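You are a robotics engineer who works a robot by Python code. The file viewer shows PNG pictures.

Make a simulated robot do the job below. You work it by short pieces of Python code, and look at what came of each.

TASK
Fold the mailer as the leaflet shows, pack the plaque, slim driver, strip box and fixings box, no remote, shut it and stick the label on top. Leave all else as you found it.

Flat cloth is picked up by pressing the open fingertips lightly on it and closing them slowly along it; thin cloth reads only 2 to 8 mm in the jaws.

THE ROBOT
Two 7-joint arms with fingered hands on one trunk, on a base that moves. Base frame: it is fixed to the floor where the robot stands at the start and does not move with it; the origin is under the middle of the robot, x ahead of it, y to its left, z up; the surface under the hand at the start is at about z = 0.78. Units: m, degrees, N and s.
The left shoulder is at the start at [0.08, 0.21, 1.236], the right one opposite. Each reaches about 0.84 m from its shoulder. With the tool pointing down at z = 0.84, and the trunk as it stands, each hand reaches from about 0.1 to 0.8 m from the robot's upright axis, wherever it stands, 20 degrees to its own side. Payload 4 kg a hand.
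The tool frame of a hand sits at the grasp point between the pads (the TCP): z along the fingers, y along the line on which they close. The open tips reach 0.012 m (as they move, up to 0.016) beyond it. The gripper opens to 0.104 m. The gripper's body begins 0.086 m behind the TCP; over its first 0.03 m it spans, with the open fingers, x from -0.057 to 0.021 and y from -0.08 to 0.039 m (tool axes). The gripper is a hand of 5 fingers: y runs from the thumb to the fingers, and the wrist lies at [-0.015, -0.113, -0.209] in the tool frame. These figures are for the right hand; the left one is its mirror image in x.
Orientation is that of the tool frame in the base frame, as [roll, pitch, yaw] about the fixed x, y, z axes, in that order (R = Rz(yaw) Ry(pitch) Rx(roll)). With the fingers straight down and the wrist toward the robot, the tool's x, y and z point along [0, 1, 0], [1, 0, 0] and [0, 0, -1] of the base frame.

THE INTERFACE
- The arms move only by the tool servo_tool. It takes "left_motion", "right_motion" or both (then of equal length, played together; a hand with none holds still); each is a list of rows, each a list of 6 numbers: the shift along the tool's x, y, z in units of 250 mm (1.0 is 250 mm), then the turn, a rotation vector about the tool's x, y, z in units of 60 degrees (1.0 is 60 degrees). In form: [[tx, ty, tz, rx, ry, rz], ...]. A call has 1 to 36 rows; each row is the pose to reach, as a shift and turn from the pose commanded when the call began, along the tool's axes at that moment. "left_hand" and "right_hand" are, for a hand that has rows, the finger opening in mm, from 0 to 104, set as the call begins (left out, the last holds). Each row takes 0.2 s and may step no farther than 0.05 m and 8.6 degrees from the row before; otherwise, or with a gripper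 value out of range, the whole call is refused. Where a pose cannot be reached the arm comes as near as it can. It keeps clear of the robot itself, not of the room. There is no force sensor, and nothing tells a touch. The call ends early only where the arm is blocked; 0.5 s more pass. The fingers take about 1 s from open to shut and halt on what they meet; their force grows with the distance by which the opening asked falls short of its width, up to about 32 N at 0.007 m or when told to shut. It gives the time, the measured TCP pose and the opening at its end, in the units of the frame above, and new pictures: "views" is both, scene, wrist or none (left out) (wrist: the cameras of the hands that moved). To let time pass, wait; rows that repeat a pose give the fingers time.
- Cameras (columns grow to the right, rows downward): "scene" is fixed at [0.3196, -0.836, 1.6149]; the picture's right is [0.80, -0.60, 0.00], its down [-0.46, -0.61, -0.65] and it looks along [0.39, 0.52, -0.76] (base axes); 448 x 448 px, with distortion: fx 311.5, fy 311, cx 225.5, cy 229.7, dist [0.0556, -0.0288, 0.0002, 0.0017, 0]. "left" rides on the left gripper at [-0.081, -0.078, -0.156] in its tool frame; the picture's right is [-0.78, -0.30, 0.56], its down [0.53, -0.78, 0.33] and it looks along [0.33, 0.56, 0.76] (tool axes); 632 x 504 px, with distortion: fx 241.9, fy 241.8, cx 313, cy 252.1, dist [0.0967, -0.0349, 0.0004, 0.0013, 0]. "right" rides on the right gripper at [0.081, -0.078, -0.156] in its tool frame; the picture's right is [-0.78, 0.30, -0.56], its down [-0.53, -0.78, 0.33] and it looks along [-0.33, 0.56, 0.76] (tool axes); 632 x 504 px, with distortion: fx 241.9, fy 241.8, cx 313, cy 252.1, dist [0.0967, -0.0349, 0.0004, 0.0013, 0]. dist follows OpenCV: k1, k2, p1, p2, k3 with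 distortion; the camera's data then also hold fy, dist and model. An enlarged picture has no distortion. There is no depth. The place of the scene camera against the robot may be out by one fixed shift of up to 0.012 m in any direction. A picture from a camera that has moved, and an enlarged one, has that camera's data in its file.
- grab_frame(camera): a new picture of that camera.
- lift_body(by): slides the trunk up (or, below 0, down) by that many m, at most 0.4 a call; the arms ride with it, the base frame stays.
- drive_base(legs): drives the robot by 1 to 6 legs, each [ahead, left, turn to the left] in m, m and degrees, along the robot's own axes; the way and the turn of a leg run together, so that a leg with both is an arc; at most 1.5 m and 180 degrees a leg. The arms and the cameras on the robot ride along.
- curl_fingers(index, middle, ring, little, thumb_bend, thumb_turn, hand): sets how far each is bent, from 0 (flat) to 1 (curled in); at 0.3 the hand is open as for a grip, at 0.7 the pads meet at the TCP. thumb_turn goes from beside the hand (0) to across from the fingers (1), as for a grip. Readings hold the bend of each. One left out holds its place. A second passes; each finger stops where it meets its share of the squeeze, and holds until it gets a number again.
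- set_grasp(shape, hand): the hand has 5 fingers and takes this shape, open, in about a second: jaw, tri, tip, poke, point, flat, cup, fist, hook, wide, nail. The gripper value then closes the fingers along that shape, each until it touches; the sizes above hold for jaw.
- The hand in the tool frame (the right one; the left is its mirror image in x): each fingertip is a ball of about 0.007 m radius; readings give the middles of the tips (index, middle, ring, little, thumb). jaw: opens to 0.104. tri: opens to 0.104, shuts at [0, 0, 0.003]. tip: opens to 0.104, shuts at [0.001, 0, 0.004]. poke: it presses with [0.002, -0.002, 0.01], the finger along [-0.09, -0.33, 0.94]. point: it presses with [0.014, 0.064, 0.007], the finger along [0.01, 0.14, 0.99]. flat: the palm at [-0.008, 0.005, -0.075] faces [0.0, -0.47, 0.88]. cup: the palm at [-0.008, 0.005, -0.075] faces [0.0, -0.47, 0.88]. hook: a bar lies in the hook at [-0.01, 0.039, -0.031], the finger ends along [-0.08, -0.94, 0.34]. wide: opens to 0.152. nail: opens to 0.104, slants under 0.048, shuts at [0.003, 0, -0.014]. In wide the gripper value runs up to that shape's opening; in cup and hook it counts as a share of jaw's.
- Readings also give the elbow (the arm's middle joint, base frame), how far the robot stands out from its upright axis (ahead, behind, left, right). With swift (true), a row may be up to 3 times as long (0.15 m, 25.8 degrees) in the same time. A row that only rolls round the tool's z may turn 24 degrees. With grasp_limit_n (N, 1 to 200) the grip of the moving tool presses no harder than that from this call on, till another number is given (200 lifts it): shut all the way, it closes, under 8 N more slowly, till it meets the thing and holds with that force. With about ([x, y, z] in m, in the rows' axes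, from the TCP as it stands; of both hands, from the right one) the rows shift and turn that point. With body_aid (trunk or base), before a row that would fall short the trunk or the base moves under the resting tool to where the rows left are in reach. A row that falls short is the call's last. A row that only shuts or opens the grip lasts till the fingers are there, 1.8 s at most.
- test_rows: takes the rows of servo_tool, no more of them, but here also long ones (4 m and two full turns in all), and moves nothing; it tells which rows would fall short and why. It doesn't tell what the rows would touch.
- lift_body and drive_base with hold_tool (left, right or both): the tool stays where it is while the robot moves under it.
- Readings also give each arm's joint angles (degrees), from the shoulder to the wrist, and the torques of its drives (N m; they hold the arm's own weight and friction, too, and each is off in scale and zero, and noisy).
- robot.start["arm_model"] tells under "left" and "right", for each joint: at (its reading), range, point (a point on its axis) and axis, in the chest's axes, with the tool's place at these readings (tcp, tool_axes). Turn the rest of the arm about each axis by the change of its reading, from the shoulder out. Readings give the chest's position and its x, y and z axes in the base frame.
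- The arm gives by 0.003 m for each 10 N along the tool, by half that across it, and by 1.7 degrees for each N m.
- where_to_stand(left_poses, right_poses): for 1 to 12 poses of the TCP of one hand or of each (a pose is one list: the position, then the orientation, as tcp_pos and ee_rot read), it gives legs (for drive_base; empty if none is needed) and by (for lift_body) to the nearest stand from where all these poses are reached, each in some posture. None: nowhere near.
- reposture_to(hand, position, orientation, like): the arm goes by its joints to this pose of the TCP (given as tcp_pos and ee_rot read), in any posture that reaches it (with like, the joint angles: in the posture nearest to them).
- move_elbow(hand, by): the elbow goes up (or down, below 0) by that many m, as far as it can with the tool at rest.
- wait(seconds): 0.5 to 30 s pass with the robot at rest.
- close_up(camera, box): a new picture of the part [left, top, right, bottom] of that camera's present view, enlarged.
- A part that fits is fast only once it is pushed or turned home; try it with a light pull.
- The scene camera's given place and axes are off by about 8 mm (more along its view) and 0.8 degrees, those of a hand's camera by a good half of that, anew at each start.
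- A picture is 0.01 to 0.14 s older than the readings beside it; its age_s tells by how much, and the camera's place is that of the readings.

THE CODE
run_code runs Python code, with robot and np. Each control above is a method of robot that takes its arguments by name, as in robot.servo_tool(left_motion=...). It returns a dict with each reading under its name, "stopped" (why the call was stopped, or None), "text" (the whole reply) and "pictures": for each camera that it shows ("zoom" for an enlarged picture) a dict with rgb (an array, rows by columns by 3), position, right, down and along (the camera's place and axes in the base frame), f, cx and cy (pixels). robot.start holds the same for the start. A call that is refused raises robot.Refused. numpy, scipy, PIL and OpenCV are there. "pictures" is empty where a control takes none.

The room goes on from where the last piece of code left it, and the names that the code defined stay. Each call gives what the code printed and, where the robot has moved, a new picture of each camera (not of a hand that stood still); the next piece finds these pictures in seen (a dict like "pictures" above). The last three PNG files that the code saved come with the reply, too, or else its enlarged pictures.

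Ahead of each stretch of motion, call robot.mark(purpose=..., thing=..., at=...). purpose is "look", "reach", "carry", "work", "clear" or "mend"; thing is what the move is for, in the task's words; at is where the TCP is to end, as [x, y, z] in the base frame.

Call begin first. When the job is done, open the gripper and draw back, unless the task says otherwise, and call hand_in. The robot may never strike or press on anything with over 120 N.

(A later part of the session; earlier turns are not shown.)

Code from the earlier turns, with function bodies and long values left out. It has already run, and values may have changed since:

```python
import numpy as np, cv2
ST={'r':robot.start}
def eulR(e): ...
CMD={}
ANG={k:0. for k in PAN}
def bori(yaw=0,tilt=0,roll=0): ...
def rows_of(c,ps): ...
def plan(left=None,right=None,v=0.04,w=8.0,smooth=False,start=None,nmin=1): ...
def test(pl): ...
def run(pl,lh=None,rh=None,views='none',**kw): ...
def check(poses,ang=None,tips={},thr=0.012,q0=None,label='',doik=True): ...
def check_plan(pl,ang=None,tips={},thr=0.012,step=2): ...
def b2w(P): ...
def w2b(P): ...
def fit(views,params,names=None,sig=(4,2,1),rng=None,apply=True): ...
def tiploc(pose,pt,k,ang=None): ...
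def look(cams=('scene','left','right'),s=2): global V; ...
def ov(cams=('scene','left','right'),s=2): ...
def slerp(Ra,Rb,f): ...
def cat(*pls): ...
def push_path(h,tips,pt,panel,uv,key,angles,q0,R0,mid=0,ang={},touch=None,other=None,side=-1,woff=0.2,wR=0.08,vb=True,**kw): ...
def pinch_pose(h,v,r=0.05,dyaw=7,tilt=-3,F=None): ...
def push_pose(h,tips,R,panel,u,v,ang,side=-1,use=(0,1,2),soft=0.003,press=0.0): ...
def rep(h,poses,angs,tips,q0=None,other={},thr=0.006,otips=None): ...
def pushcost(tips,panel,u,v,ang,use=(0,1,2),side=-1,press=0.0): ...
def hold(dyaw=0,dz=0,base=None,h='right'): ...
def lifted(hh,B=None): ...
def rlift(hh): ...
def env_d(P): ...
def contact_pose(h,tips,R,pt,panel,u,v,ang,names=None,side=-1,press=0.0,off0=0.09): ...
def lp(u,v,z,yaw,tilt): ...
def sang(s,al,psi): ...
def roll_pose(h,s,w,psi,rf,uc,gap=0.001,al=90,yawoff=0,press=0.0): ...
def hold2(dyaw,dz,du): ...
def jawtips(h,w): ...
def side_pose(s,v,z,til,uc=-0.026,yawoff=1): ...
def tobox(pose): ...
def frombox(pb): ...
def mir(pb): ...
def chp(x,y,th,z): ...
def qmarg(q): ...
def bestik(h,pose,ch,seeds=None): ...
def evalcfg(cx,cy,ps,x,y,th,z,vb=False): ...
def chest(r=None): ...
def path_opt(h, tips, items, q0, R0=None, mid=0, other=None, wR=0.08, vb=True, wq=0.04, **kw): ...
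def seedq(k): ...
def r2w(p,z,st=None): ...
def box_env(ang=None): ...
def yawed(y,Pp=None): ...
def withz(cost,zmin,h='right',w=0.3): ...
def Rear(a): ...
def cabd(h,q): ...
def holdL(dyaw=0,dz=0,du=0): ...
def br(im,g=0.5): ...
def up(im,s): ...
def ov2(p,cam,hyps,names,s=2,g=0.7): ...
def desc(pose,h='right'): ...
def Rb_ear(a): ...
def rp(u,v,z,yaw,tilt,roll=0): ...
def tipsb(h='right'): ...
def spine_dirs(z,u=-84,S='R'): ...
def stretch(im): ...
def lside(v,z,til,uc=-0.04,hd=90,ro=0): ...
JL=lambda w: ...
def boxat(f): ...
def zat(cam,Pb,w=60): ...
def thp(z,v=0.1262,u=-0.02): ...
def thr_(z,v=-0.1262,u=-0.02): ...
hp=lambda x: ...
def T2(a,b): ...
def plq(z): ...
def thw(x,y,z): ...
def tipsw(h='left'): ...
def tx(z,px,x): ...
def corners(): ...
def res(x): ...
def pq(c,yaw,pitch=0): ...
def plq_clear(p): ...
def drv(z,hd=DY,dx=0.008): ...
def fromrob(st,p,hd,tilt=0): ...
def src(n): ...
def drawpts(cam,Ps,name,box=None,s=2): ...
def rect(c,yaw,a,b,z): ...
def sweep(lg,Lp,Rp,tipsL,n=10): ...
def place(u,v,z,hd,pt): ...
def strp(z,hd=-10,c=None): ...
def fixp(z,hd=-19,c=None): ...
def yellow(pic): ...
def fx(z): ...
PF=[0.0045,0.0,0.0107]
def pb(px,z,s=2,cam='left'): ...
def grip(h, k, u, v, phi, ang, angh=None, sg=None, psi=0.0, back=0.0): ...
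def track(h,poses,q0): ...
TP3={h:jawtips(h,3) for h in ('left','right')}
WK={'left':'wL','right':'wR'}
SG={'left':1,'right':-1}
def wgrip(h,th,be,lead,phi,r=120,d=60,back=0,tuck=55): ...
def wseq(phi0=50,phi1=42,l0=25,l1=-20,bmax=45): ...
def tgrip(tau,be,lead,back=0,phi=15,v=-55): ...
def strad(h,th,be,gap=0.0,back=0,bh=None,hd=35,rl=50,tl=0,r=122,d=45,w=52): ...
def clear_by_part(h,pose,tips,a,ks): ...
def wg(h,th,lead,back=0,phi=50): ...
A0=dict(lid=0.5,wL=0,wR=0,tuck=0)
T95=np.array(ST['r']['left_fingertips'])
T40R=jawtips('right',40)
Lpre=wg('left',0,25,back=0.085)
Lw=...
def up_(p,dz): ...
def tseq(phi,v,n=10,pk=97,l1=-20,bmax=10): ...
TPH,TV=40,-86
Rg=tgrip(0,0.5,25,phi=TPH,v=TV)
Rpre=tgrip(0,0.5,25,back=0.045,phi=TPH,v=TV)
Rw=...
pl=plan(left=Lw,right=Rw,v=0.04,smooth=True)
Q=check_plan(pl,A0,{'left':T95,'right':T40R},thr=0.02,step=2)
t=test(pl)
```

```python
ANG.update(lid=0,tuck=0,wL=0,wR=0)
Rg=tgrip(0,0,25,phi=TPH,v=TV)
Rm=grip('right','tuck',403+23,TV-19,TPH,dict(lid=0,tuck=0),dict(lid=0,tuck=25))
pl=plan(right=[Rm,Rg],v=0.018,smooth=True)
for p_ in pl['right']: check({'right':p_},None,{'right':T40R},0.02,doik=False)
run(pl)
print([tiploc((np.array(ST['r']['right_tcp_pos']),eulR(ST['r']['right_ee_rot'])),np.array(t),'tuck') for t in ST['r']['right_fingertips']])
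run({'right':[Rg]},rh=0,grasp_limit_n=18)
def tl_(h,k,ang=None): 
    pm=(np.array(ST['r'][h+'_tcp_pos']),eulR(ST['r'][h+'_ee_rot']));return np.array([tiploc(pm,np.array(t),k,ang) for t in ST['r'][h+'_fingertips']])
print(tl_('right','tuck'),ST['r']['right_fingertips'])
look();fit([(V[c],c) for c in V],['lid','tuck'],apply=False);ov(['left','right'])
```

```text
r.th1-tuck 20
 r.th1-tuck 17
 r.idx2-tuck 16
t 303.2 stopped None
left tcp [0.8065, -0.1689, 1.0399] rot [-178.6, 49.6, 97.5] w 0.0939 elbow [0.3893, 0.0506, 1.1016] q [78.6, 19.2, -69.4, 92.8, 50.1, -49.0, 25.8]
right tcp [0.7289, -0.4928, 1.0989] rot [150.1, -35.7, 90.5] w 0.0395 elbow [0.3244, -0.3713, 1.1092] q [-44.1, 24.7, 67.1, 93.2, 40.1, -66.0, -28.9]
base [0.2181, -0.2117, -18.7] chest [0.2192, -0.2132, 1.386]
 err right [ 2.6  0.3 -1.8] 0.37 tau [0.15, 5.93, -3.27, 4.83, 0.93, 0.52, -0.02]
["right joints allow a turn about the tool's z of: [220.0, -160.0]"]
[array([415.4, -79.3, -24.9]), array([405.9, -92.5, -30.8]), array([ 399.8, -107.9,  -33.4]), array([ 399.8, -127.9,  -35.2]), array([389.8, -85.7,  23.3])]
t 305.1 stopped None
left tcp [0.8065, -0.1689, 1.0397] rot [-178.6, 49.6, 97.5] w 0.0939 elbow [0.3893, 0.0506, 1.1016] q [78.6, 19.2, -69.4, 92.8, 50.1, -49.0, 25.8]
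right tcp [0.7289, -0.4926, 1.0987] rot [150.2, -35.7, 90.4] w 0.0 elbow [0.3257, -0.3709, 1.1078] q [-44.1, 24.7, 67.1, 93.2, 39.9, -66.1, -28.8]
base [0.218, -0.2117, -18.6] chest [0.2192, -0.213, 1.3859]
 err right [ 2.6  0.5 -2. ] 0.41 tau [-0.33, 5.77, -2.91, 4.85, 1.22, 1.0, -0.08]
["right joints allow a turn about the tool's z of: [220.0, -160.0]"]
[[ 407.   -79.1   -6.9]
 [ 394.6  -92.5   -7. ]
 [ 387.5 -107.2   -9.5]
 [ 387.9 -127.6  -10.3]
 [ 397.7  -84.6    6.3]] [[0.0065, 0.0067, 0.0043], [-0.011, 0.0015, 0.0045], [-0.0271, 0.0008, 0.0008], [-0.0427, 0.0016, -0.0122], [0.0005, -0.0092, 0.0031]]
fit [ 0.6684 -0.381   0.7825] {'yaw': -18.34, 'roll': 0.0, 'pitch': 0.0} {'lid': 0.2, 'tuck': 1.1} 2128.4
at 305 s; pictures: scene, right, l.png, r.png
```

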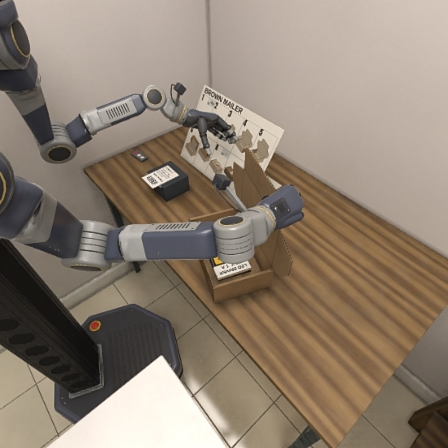

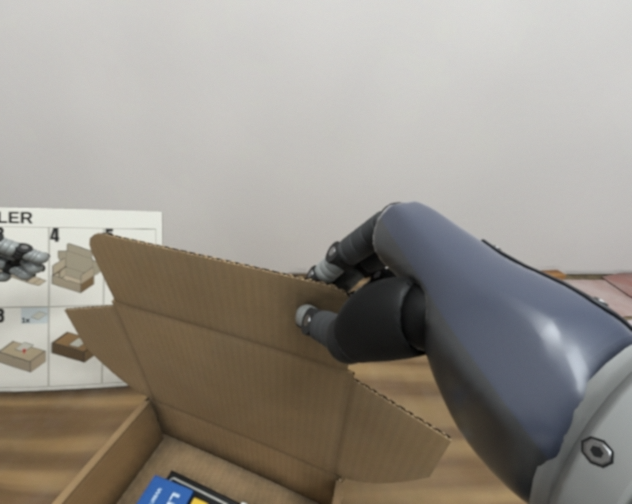

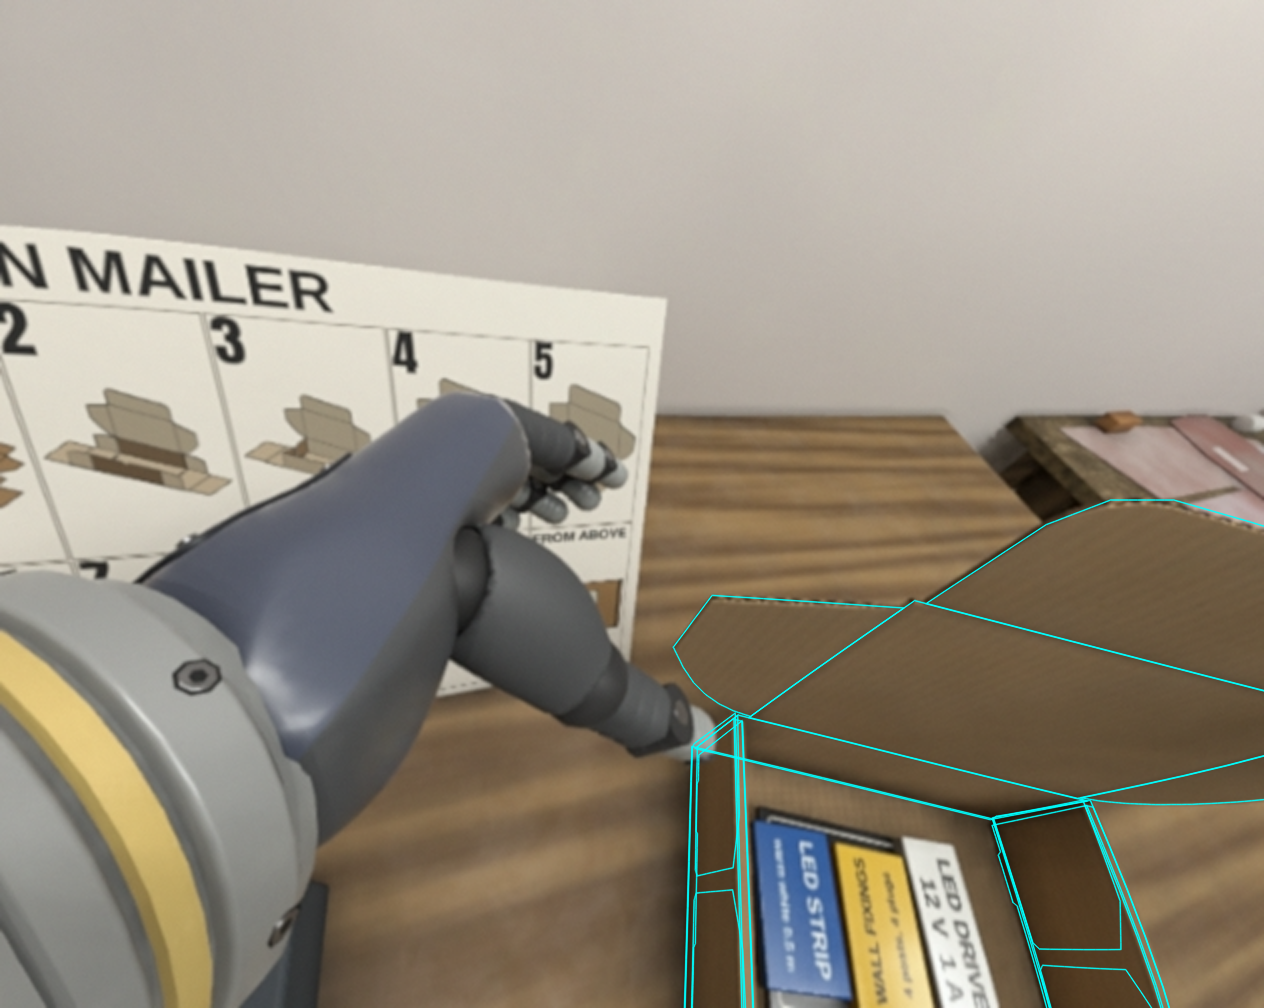

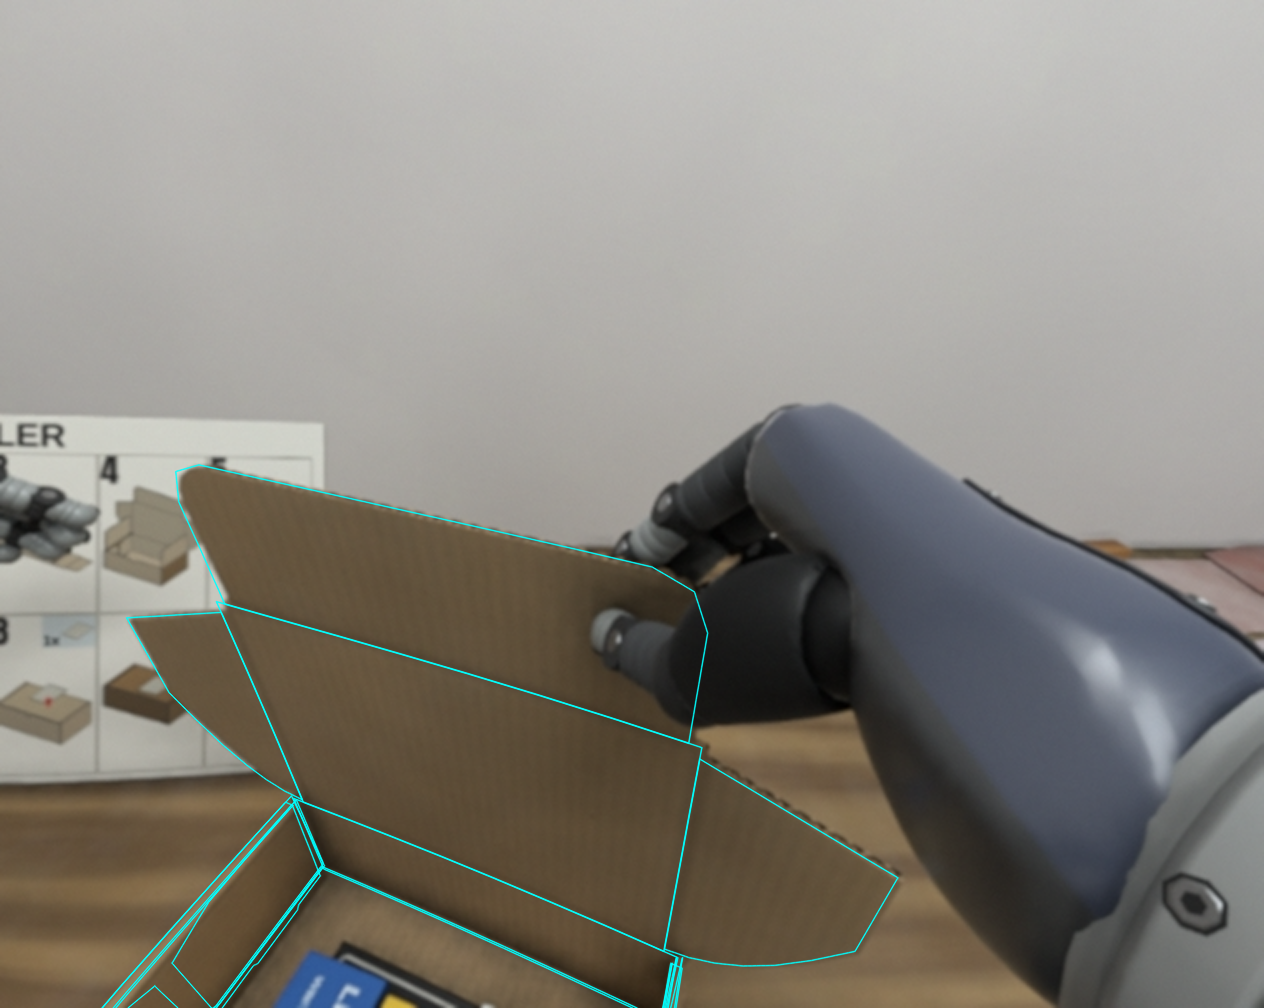

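```python
def tpath(t):  # tau -> (beta, lead)
    return np.interp(t,[0,2,20,50,97],[0,4,6,8,10]),np.interp(t,[0,2,20,97],[25,27,24,-20])
def tg(t,back=0): 
    be,le=tpath(t);return tgrip(t,be,le,back=back,phi=TPH,v=TV)
pl=plan(right=[tg(t) for t in [1,2,6,12,20,30,40,50]],v=0.012,w=6.5)
print(len(pl['right']))
full_=cat(pl,{'right':[tg(t) for t in np.arange(56,98,6)]});test(full_)
robot.mark(purpose='work',thing='mailer lid: fold tuck flap',at=[float(x) for x in tg(97)[0]])
run(pl)
ANG.update(lid=8,tuck=50)
look();fit([(V[c],c) for c in V],['x','y','yaw','lid','tuck'],rng={'tuck':20,'lid':8},apply=True);ov()
print(tl_('right','tuck'))
```

```text
8
every row is in reach
right fingertips at the last pose, as now bent (base frame): [[0.647, -0.458, 1.033], [0.653, -0.474, 1.027], [0.655, -0.489, 1.025], [0.649, -0.508, 1.027], [0.646, -0.463, 1.017]]
t 307.2 stopped None
left tcp [0.8059, -0.1681, 1.0397] rot [-178.6, 49.6, 97.5] w 0.0939 elbow [0.3884, 0.0504, 1.1032] q [78.2, 19.4, -69.3, 92.4, 50.2, -48.8, 25.8]
right tcp [0.6555, -0.4698, 1.0765] rot [110.4, -16.3, 108.9] w 0.0 elbow [0.1536, -0.4612, 1.0939] q [-46.2, -11.9, 44.5, 84.1, 140.7, -44.0, -114.7]
base [0.218, -0.2117, -18.7] chest [0.2165, -0.2126, 1.3864]
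 err right [-0.2 -0.1  5.3] 0.31 tau [-0.58, -0.93, 0.45, 0.96, -0.64, 1.32, -0.28]
["right joints allow a turn about the tool's z of: [90.0, -120.0]"]
fit [ 0.6748 -0.3824  0.7825] {'yaw': -18.14, 'roll': 0.0, 'pitch': 0.0} {'lid': 16.2, 'tuck': 23.2} 1739.0
[[ 403.6  -80.4   -6.5]
 [ 391.5  -94.2   -6. ]
 [ 383.7 -109.3   -8.2]
 [ 383.6 -129.1   -8.3]
 [ 397.4  -85.     5.3]]
at 307 s; pictures: scene, right, s.png, l.png, r.png
```

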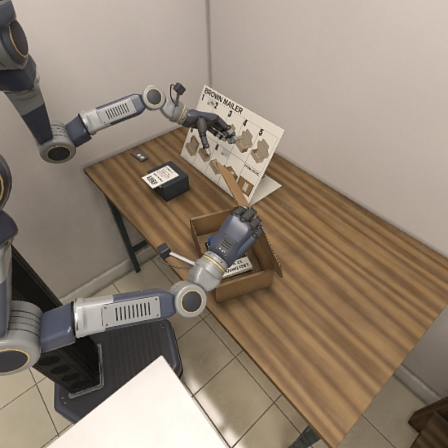

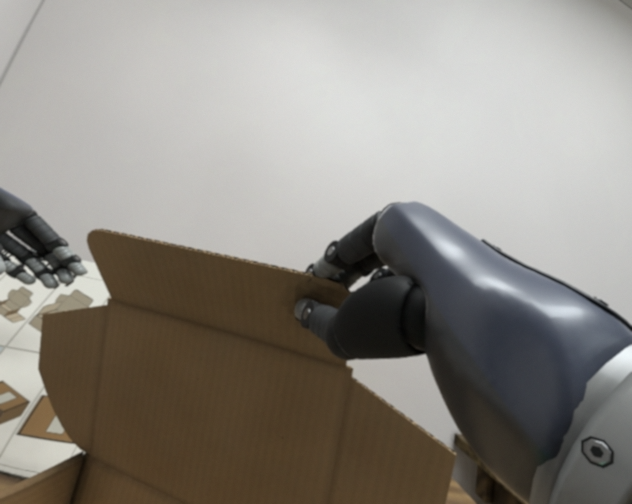

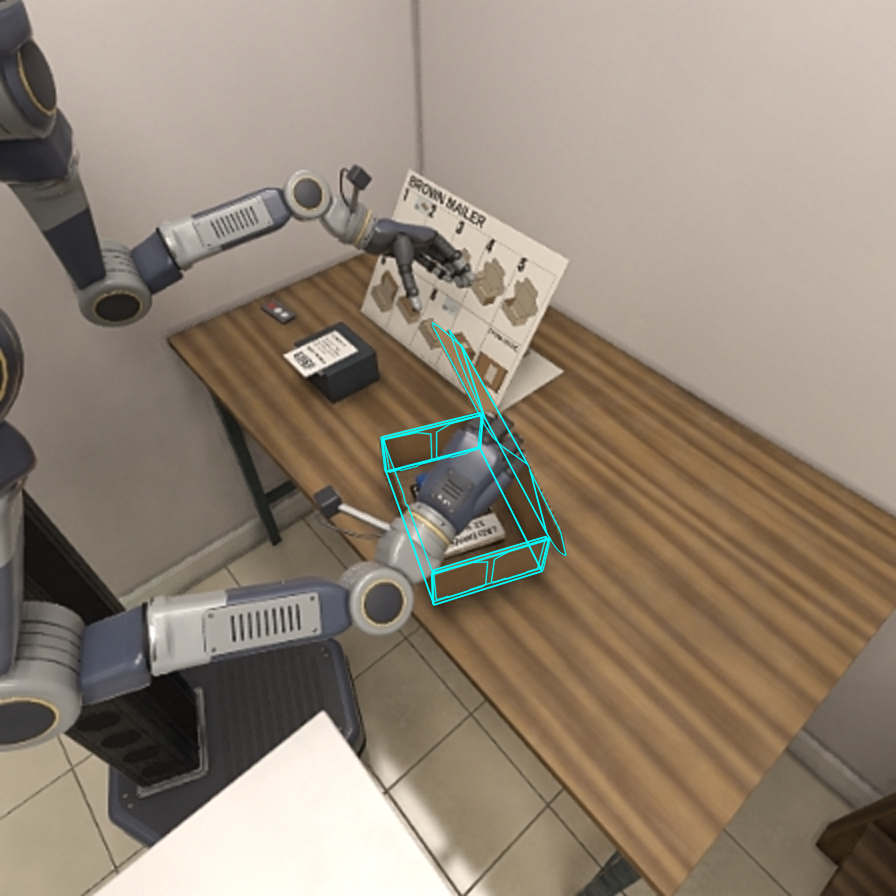

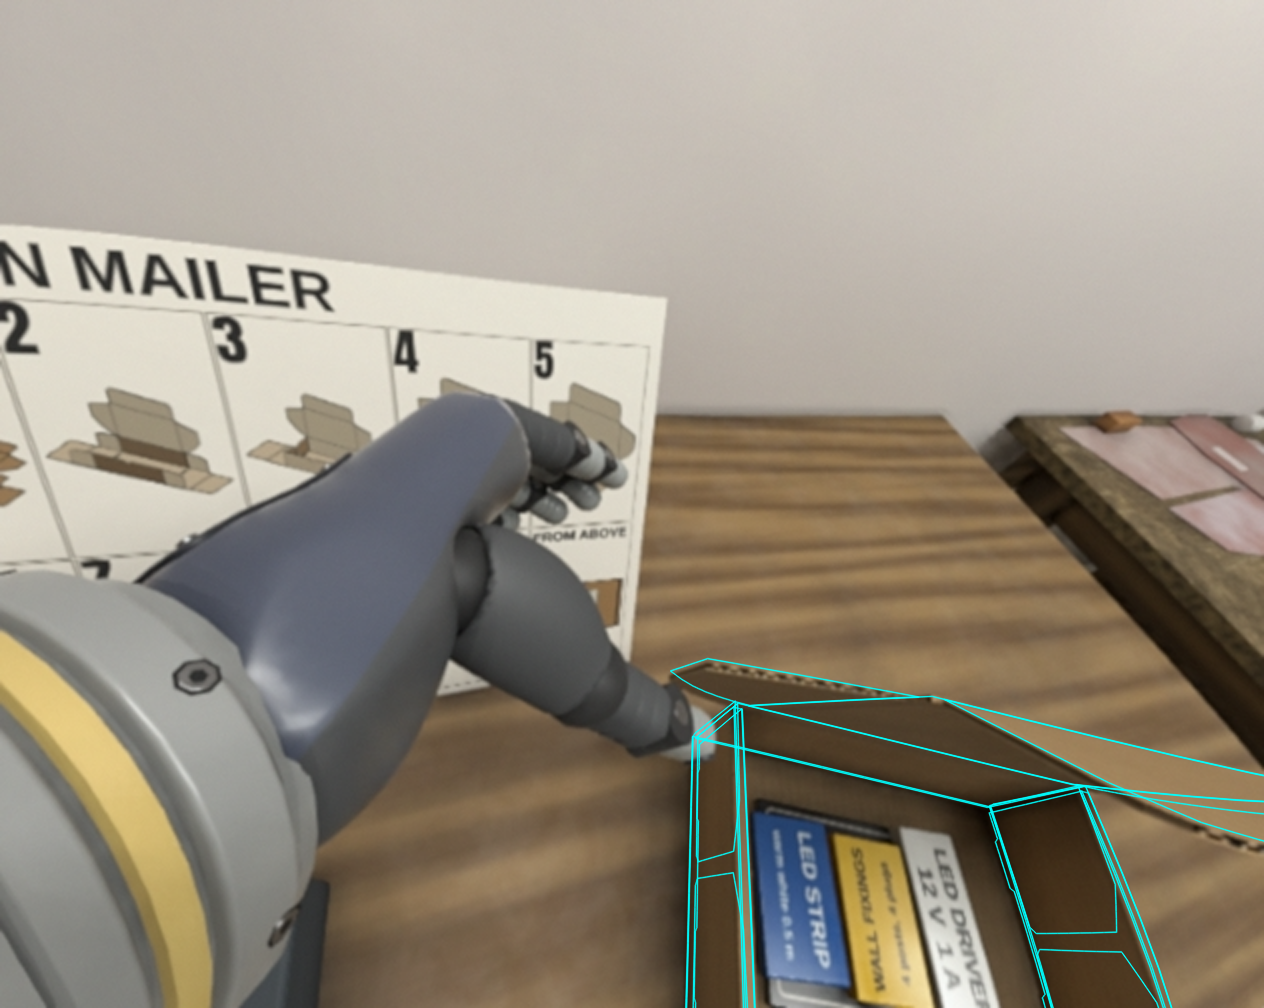

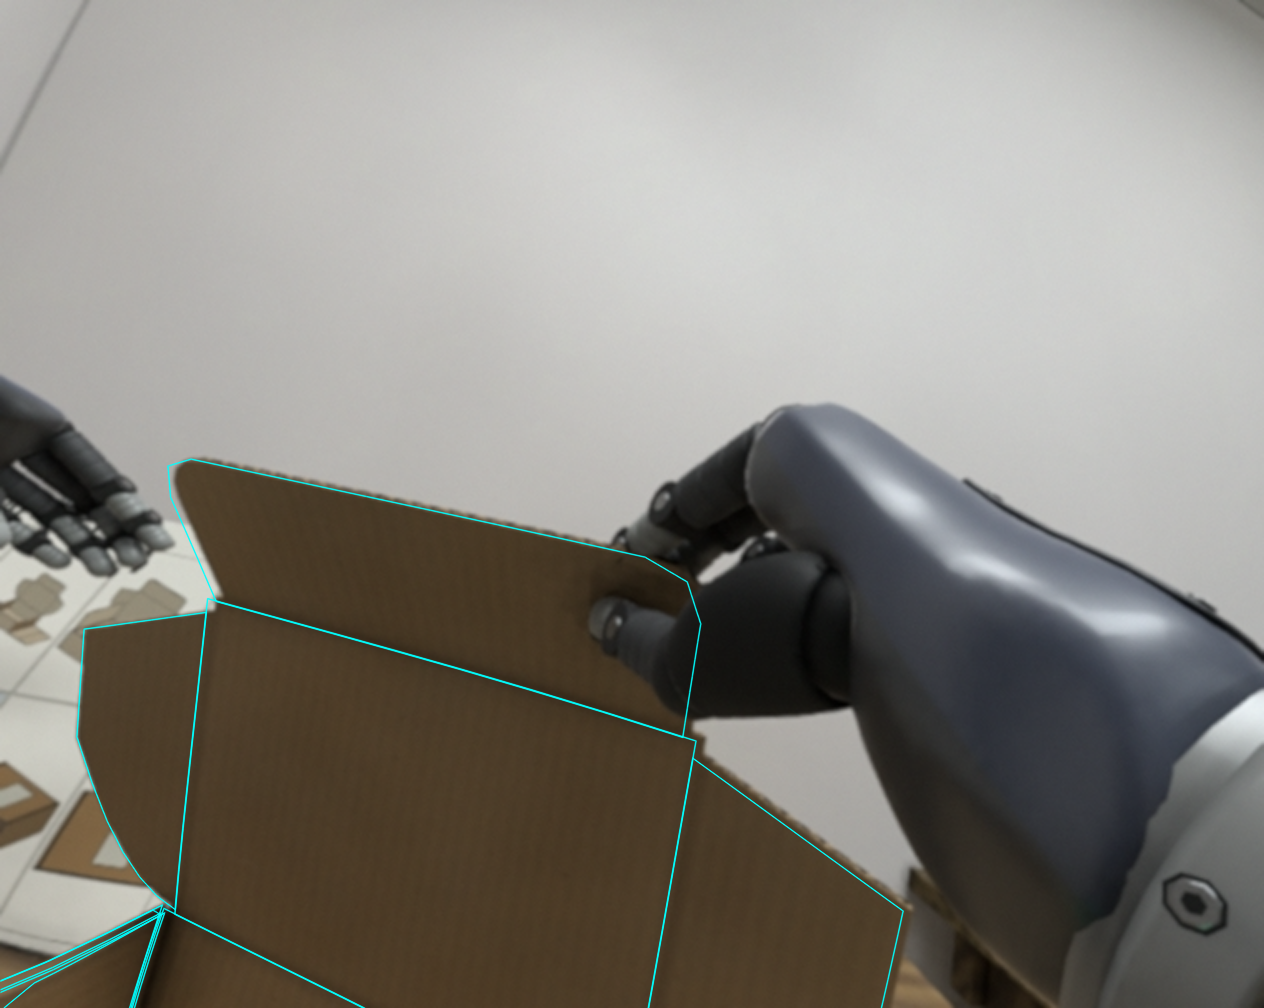

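```python
def tg2(tau,be,hab,dz,s=54,back=0):
    p=grip('right','tuck',345+s,TV,TPH,dict(lid=be,tuck=tau),dict(lid=be,tuck=hab-be),back=back);return up_(p,-dz/1e3)
print((w2b(CMD['right'][0])*1000).round(1),(w2b(tg2(23.2,16.2,65,5.3)[0])*1000).round(1))
pl=plan(right=[tg2(42,10,68,5.5),tg2(60,6,72,4),tg2(80,4,77,3),tg2(97,3,82,2.5)],v=0.012,w=6.5)
print(len(pl['right']));t=test(pl)
check_plan(pl,dict(lid=3,tuck=97),{'left':T95,'right':TP3['right']},thr=0.0,step=10)
robot.mark(purpose='work',thing='mailer lid: fold tuck flap',at=[float(x) for x in pl['right'][-1][0]])
run(pl)
ANG.update(lid=4,tuck=92)
look();fit([(V[c],c) for c in V],['x','y','yaw','lid','tuck'],rng={'tuck':20,'lid':8,'x':8},apply=True);ov()
print(tl_('right','tuck'))
```

```text
[  9.  -88.9 288.7] [  6.9 -88.2 289.6]
5
every row is in reach
right fingertips at the last pose, as now bent (base frame): [[0.677, -0.466, 1.037], [0.682, -0.481, 1.03], [0.685, -0.498, 1.026], [0.678, -0.517, 1.027], [0.674, -0.47, 1.023]]
0 l q[77, 20, -69, 92, 50, -49, 27] el[0.39, 0.05, 1.1]; r q[-46, -7, 48, 77, 139, -51, -118] el[0.17, -0.45, 1.09]; LR th1-idx2 286
4 l q[77, 20, -69, 92, 50, -49, 27] el[0.39, 0.05, 1.1]; r q[-35, 9, 57, 51, 126, -81, -131] el[0.26, -0.41, 1.09]; r.ring2-tuck -5; LR th1-idx2 285
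t 308.7 stopped None
left tcp [0.8068, -0.1691, 1.0397] rot [-178.6, 49.6, 97.5] w 0.0939 elbow [0.3884, 0.0504, 1.1032] q [78.2, 19.4, -69.3, 92.4, 50.1, -48.8, 25.9]
right tcp [0.674, -0.4742, 1.0352] rot [96.4, -4.4, 111.0] w 0.0 elbow [0.2504, -0.4153, 1.0831] q [-35.2, 8.1, 54.5, 52.9, 128.7, -79.7, -132.2]
base [0.2181, -0.2117, -18.6] chest [0.2186, -0.2121, 1.3866]
 err right [1.7 0.2 6.2] 1.57 tau [1.01, 0.39, -0.07, 0.52, -0.63, 1.89, 0.15]
["right joints allow a turn about the tool's z of: [20.0, -70.0]"]
fit [ 0.6725 -0.3817  0.7825] {'yaw': -18.19, 'roll': 0.0, 'pitch': 0.0} {'lid': 1.4, 'tuck': 97.5} 1584.3
[[ 402.2  -81.2   -6. ]
 [ 390.3  -91.6   -5.6]
 [ 380.2 -107.    -4.5]
 [ 384.3 -127.6    0. ]
 [ 401.6  -85.9    6.5]]
at 309 s; pictures: scene, right, s.png, l.png, r.png
```

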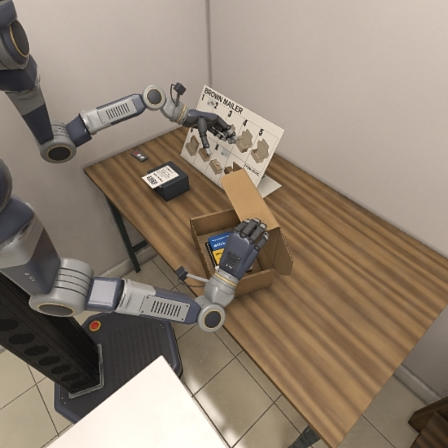

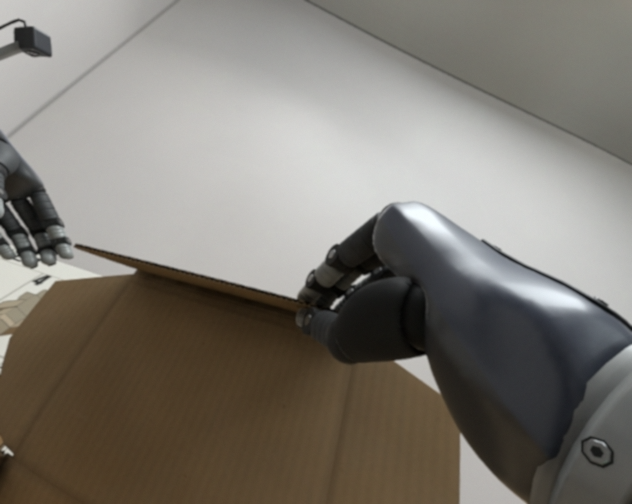

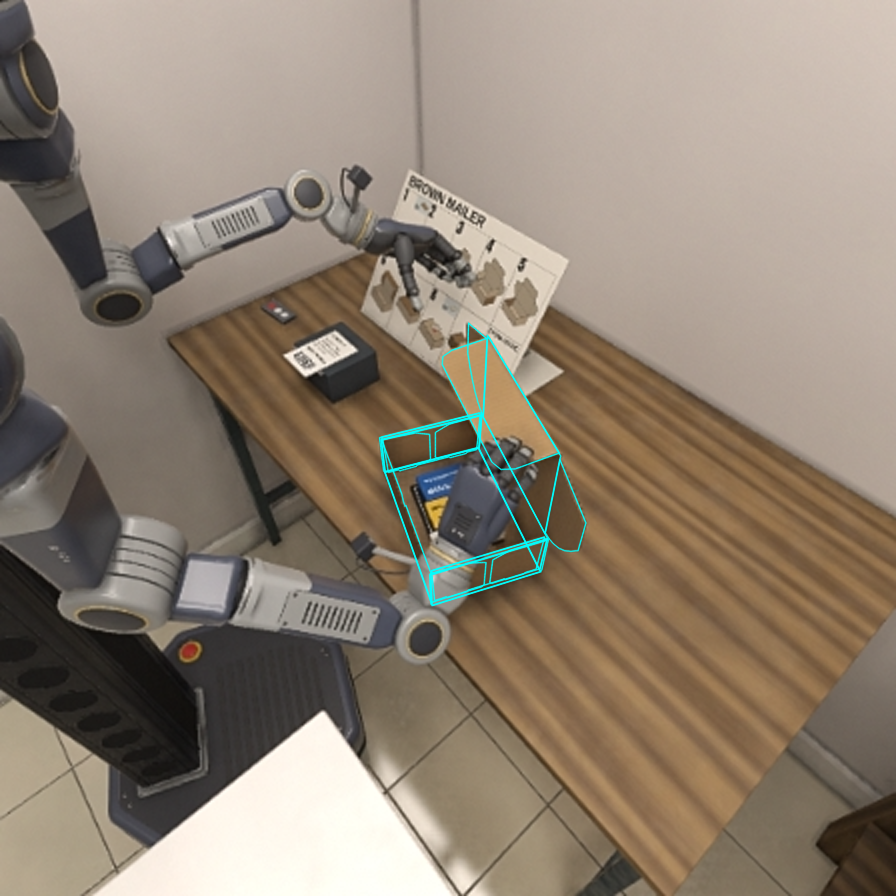

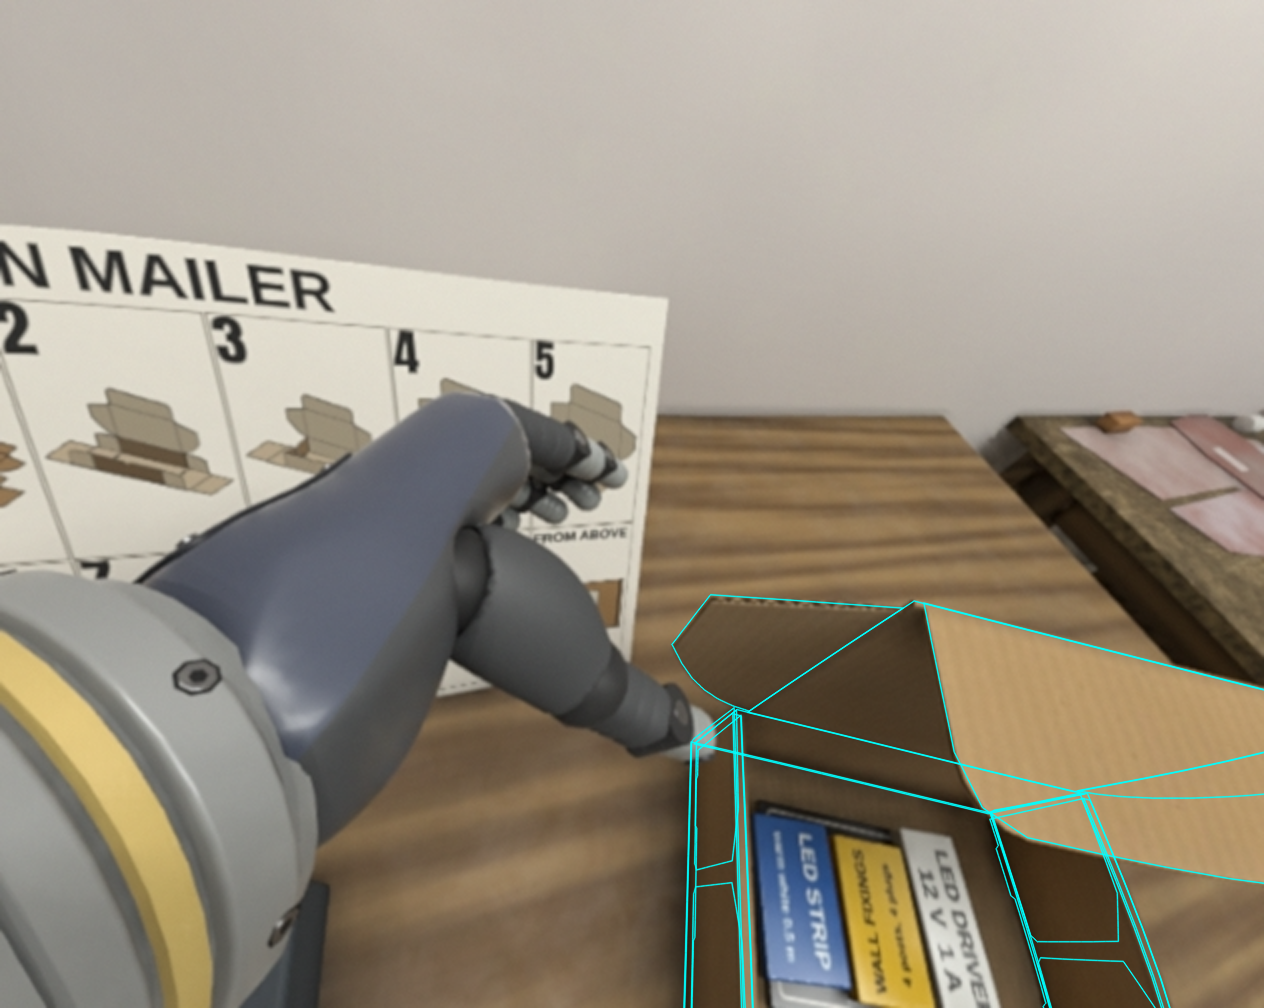

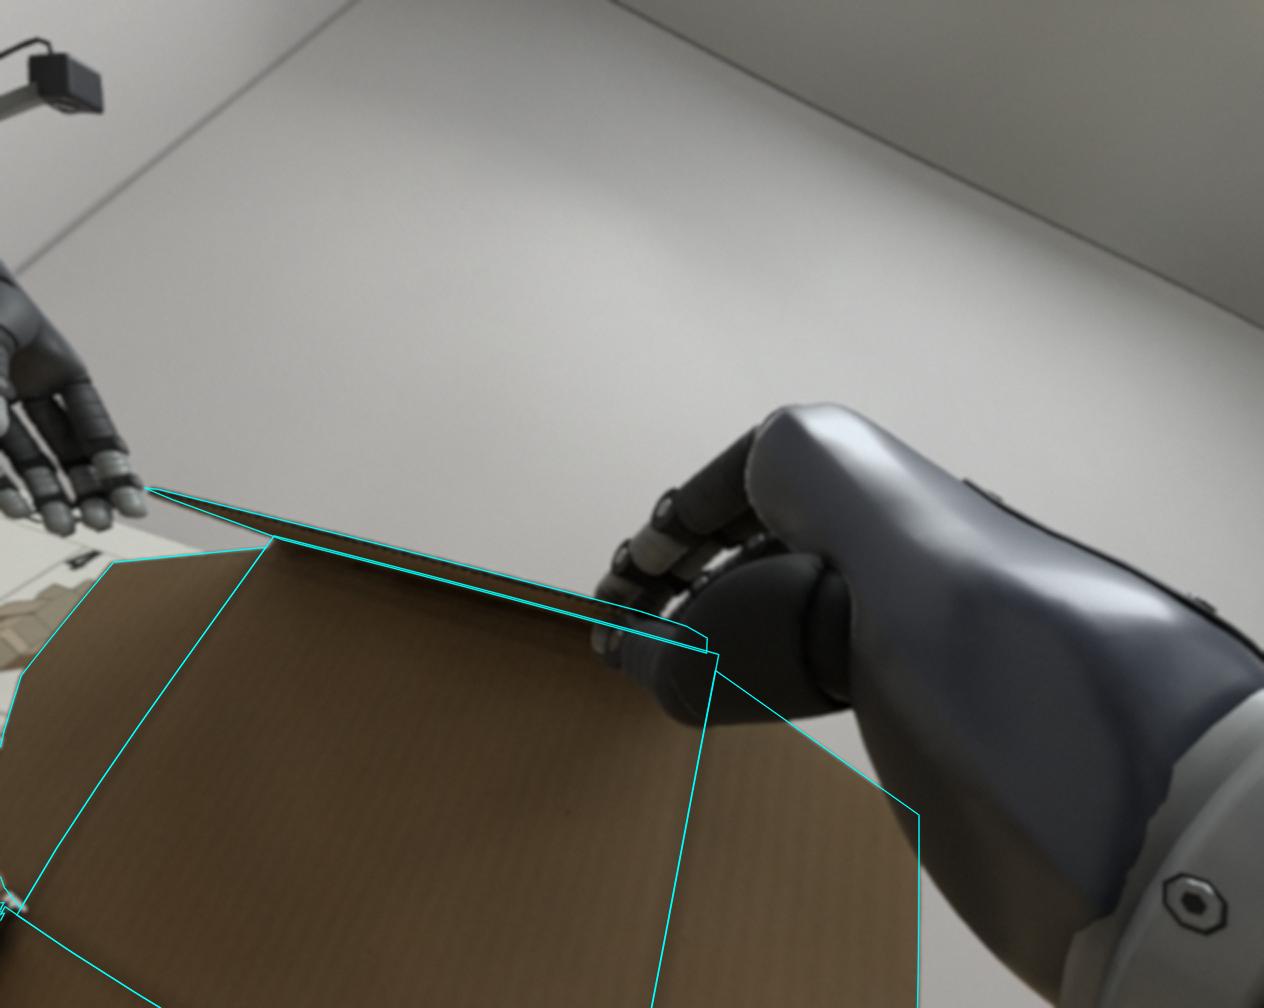

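```python
run(plan(right=[tg2(80,2,76,1.5),tg2(62,1,68,0)],v=0.016,w=7))
A1=dict(lid=0.5,wL=0,wR=0,tuck=55)
def wpre(h,out=24): # in the wing's plane, off its corner
    a=dict(lid=0,wL=0,wR=0);ah=dict(a);ah[WK[h]]=25
    return grip(h,WK[h],174.8+116+out*np.cos(np.radians(50)),SG[h]*(122.7+59+out*np.sin(np.radians(50))),50,a,ah)
R1_=tg2(57,1,64,0,back=0.04)
Rp=wpre('right',42)
Rw=[R1_+(0.02,),(b2w([0.035,-0.195,0.285]),slerp(R1_[1],Rp[1],0.65)),Rp+(0.025,)]
Lp=wpre('left',42)
pl=plan(left=[Lp],right=Rw,v=0.035,smooth=True)
T40={h:jawtips(h,40) for h in WK}
Q=check_plan(pl,A1,T40,thr=0.02,step=1)
t=test(pl)
```

```text
t 309.7 stopped None
left tcp [0.8079, -0.1698, 1.039] rot [-178.6, 49.6, 97.5] w 0.0939 elbow [0.3888, 0.0517, 1.0984] q [78.4, 19.3, -69.3, 92.6, 50.1, -48.9, 25.9]
right tcp [0.6825, -0.4766, 1.0669] rot [108.2, -14.1, 109.7] w 0.0 elbow [0.1975, -0.4378, 1.0849] q [-44.4, -2.5, 50.5, 75.3, 131.5, -52.4, -113.9]
base [0.2181, -0.2118, -18.7] chest [0.2196, -0.2123, 1.3854]
 err right [1.8 0.7 0.8] 0.55 tau [-0.48, 1.52, 0.13, 4.65, 0.66, -0.62, 0.01]
["right joints allow a turn about the tool's z of: [90.0, -110.0]"]
0 l q[77, 20, -69, 92, 49, -48, 27] el[0.39, 0.05, 1.1]; r q[-45, -9, 49, 82, 135, -48, -111] el[0.17, -0.45, 1.09]; r.idx2-tuck 11; LR th1-idx2 312
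1 l q[76, 20, -69, 92, 49, -47, 28] el[0.39, 0.05, 1.1]; r q[-45, -12, 49, 85, 134, -46, -106] el[0.15, -0.46, 1.09]; r.mid2-tuck 16; LR th1-th1 323
2 l q[75, 20, -69, 91, 49, -47, 28] el[0.4, 0.05, 1.1]; r q[-47, -14, 50, 89, 132, -39, -97] el[0.14, -0.46, 1.1]; r.idx2-tuck 19; LR th1-th1 331
3 l q[75, 20, -69, 90, 49, -46, 28] el[0.4, 0.05, 1.1]; r q[-52, -17, 54, 92, 127, -32, -85] el[0.14, -0.48, 1.1]; LR th1-th1 342
4 l q[74, 20, -69, 90, 48, -45, 29] el[0.4, 0.05, 1.1]; r q[-60, -21, 60, 95, 122, -25, -71] el[0.13, -0.5, 1.11]; LR arm-arm 349
5 l q[73, 21, -69, 89, 48, -44, 29] el[0.4, 0.05, 1.1]; r q[-71, -28, 65, 96, 118, -17, -55] el[0.12, -0.54, 1.13]; LR arm-arm 357
6 l q[72, 21, -69, 88, 48, -43, 30] el[0.4, 0.05, 1.1]; r q[-82, -40, 66, 97, 117, -7, -37] el[0.12, -0.61, 1.16]; LR arm-arm 369
7 l q[71, 21, -69, 88, 48, -43, 30] el[0.41, 0.05, 1.1]; r q[-91, -54, 63, 97, 122, 4, -23] el[0.14, -0.67, 1.22]; LR arm-arm 381
8 l q[70, 21, -69, 87, 48, -42, 31] el[0.41, 0.05, 1.1]; r q[-100, -63, 60, 95, 130, 9, -15] el[0.17, -0.7, 1.26]; LR arm-arm 386
9 l q[69, 22, -69, 86, 47, -41, 31] el[0.41, 0.05, 1.1]; r q[-106, -66, 61, 89, 154, 7, -29] el[0.2, -0.71, 1.27]; LR arm-arm 386
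10 l q[68, 22, -69, 85, 47, -40, 32] el[0.41, 0.05, 1.1]; l.th1-wL 19; r q[-107, -66, 60, 83, 164, 6, -28] el[0.2, -0.71, 1.27] FAIL 0.053; r.th1-wR 19; LR arm-arm 386
every row is in reach
left fingertips at the last pose, as now bent (base frame): [[0.881, -0.203, 1.016], [0.879, -0.192, 1.003], [0.878, -0.178, 0.993], [0.872, -0.157, 0.993], [0.771, -0.212, 1.014]]
right fingertips at the last pose, as now bent (base frame): [[0.698, -0.612, 1.018], [0.691, -0.619, 1.004], [0.681, -0.628, 0.994], [0.667, -0.641, 0.991], [0.686, -0.606, 1.014]]
at 310 s; pictures: scene, right
```

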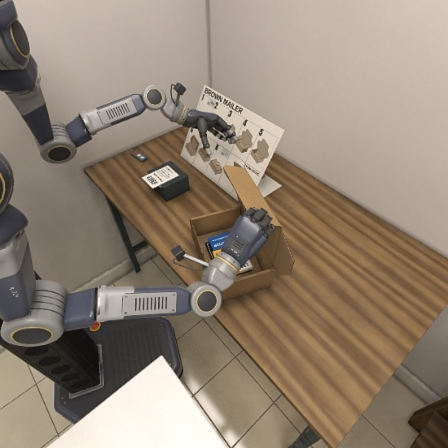

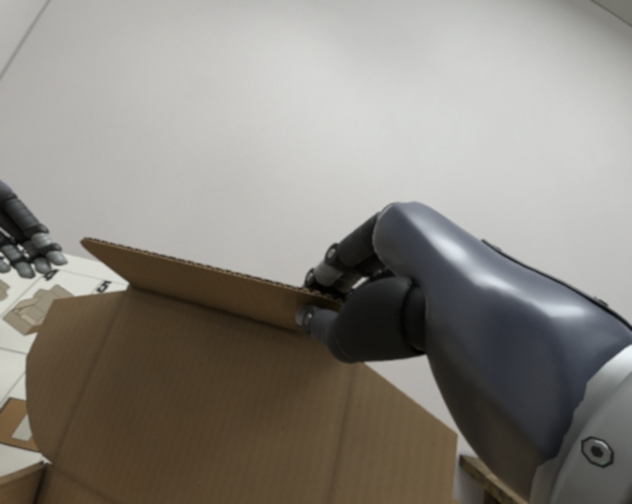

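```python
Rmid=slerp(Rg[1],Rp[1],0.5)
Rw=[tg2(57,1,58,0,back=0.035)+(0.02,),(b2w([0.045,-0.165,0.30]),slerp(R1_[1],Rmid,0.85)),Rp+(0.03,)]
pl=plan(left=[Lp],right=Rw,v=0.035,smooth=True)
Q=check_plan(pl,A1,T40,thr=0.02,step=1)
t=test(pl)
```

```text
0 l q[77, 20, -69, 92, 49, -48, 27] el[0.39, 0.05, 1.1]; r q[-46, -10, 49, 85, 131, -44, -105] el[0.16, -0.45, 1.09]; r.idx2-tuck 14; LR th1-th1 312
1 l q[76, 20, -69, 92, 49, -47, 28] el[0.39, 0.05, 1.1]; r q[-50, -13, 52, 90, 125, -38, -93] el[0.15, -0.46, 1.1]; r.mid2-tuck 17; LR th1-th1 322
2 l q[75, 20, -69, 91, 49, -46, 28] el[0.4, 0.05, 1.1]; r q[-56, -16, 58, 94, 117, -31, -77] el[0.14, -0.48, 1.1]; r.idx2-tuck 19; LR th1-th1 328
3 l q[74, 20, -69, 90, 48, -45, 29] el[0.4, 0.05, 1.1]; r q[-67, -20, 65, 97, 107, -25, -57] el[0.14, -0.51, 1.11]; LR th1-th1 335
4 l q[73, 20, -69, 89, 48, -45, 29] el[0.4, 0.05, 1.1]; r q[-80, -29, 71, 99, 95, -17, -31] el[0.14, -0.56, 1.13]; LR th1-th1 343
5 l q[72, 21, -69, 89, 48, -44, 30] el[0.4, 0.05, 1.1]; r q[-88, -38, 74, 99, 74, -15, 4] el[0.14, -0.61, 1.15]; LR th1-th1 352
6 l q[71, 21, -69, 88, 48, -43, 30] el[0.41, 0.05, 1.1]; r q[-91, -35, 82, 99, 64, -25, 16] el[0.15, -0.6, 1.14]; LR th1-th1 361
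7 l q[70, 21, -69, 87, 48, -42, 31] el[0.41, 0.05, 1.1]; r q[-94, -34, 88, 96, 60, -30, 24] el[0.17, -0.59, 1.14]; LR arm-arm 364
8 l q[69, 22, -69, 86, 47, -41, 31] el[0.41, 0.05, 1.1]; r q[-99, -33, 92, 90, 59, -32, 29] el[0.18, -0.6, 1.14]; LR arm-arm 364
9 l q[68, 22, -69, 85, 47, -40, 32] el[0.41, 0.05, 1.1]; l.th1-wL 19; r q[-105, -35, 96, 82, 60, -33, 34] el[0.2, -0.61, 1.14]; r.th1-wR 19; LR arm-arm 365
every row is in reach
left fingertips at the last pose, as now bent (base frame): [[0.881, -0.203, 1.016], [0.879, -0.192, 1.003], [0.878, -0.178, 0.993], [0.872, -0.157, 0.993], [0.771, -0.212, 1.014]]
right fingertips at the last pose, as now bent (base frame): [[0.698, -0.612, 1.018], [0.691, -0.619, 1.004], [0.681, -0.628, 0.994], [0.667, -0.641, 0.991], [0.686, -0.606, 1.014]]
at 310 s; pictures: scene
```

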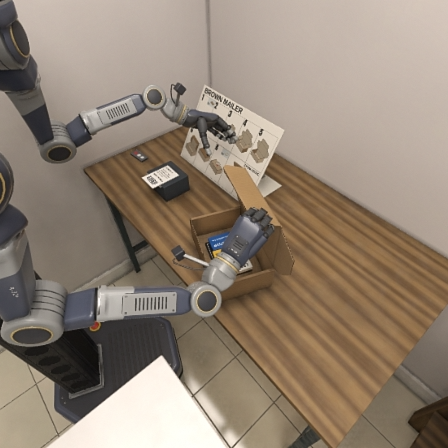

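```python
robot.mark(purpose='clear',thing='mailer lid: tuck flap',at=[float(x) for x in Rw[0][0]])
run({'right':[CMD['right']]},rh=40)
robot.mark(purpose='reach',thing='mailer lid: wings',at=[float(x) for x in wg('right',0,25)[0]])
run(pl,lh=40)
ANG.update(lid=1,tuck=55)
look();fit([(V[c],c) for c in V],['x','y','yaw','lid','tuck','wL','wR'],rng={'tuck':15},apply=True);ov()
```

```text
t 311.3 stopped None
left tcp [0.8078, -0.1699, 1.039] rot [-178.6, 49.6, 97.5] w 0.0939 elbow [0.3891, 0.0485, 1.0986] q [78.5, 19.3, -69.4, 92.7, 50.1, -48.9, 25.8]
right tcp [0.6826, -0.4767, 1.0668] rot [108.1, -14.4, 109.6] w 0.0392 elbow [0.1965, -0.4362, 1.0851] q [-44.5, -2.6, 50.3, 75.3, 132.1, -52.2, -114.1]
base [0.2181, -0.2117, -18.7] chest [0.2198, -0.2125, 1.3855]
 err right [1.9 0.6 0.7] 0.21 tau [-0.1, 2.62, -0.27, 5.27, 0.76, -0.96, -0.04]
["right joints allow a turn about the tool's z of: [90.0, -110.0]"]
t 314.7 stopped None
left tcp [0.8256, -0.2028, 1.015] rot [-178.5, 49.6, 98.1] w 0.04 elbow [0.4088, 0.0527, 1.103] q [68.1, 21.4, -67.7, 85.5, 47.4, -40.7, 30.7]
right tcp [0.6898, -0.6143, 1.0169] rot [-178.6, -49.6, 45.8] w 0.0393 elbow [0.2955, -0.4349, 1.0924] q [-8.1, 16.2, 37.8, 83.0, 38.8, -61.1, 2.1]
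base [0.2181, -0.2117, -18.7] chest [0.2198, -0.2127, 1.3854]
 err left [ 1.2  1.1 -0.3] 0.17 tau [-0.5, 5.29, 1.78, 5.15, 0.55, 0.69, -0.05]
 err right [0.5 0.6 1.6] 0.07 tau [-0.72, 5.83, -1.83, 5.24, 0.75, 0.84, -0.05]
["left joints allow a turn about the tool's z of: [120.0, -170.0]", "right joints allow a turn about the tool's z of: [160.0, -110.0]"]
fit [ 0.6719 -0.3823  0.7825] {'yaw': -17.63, 'roll': 0.0, 'pitch': 0.0} {'lid': 0.1, 'tuck': 61.9, 'wL': -0.6, 'wR': 2.1} 1945.4
at 315 s; pictures: scene, right, left, s.png, l.png, r.png
```

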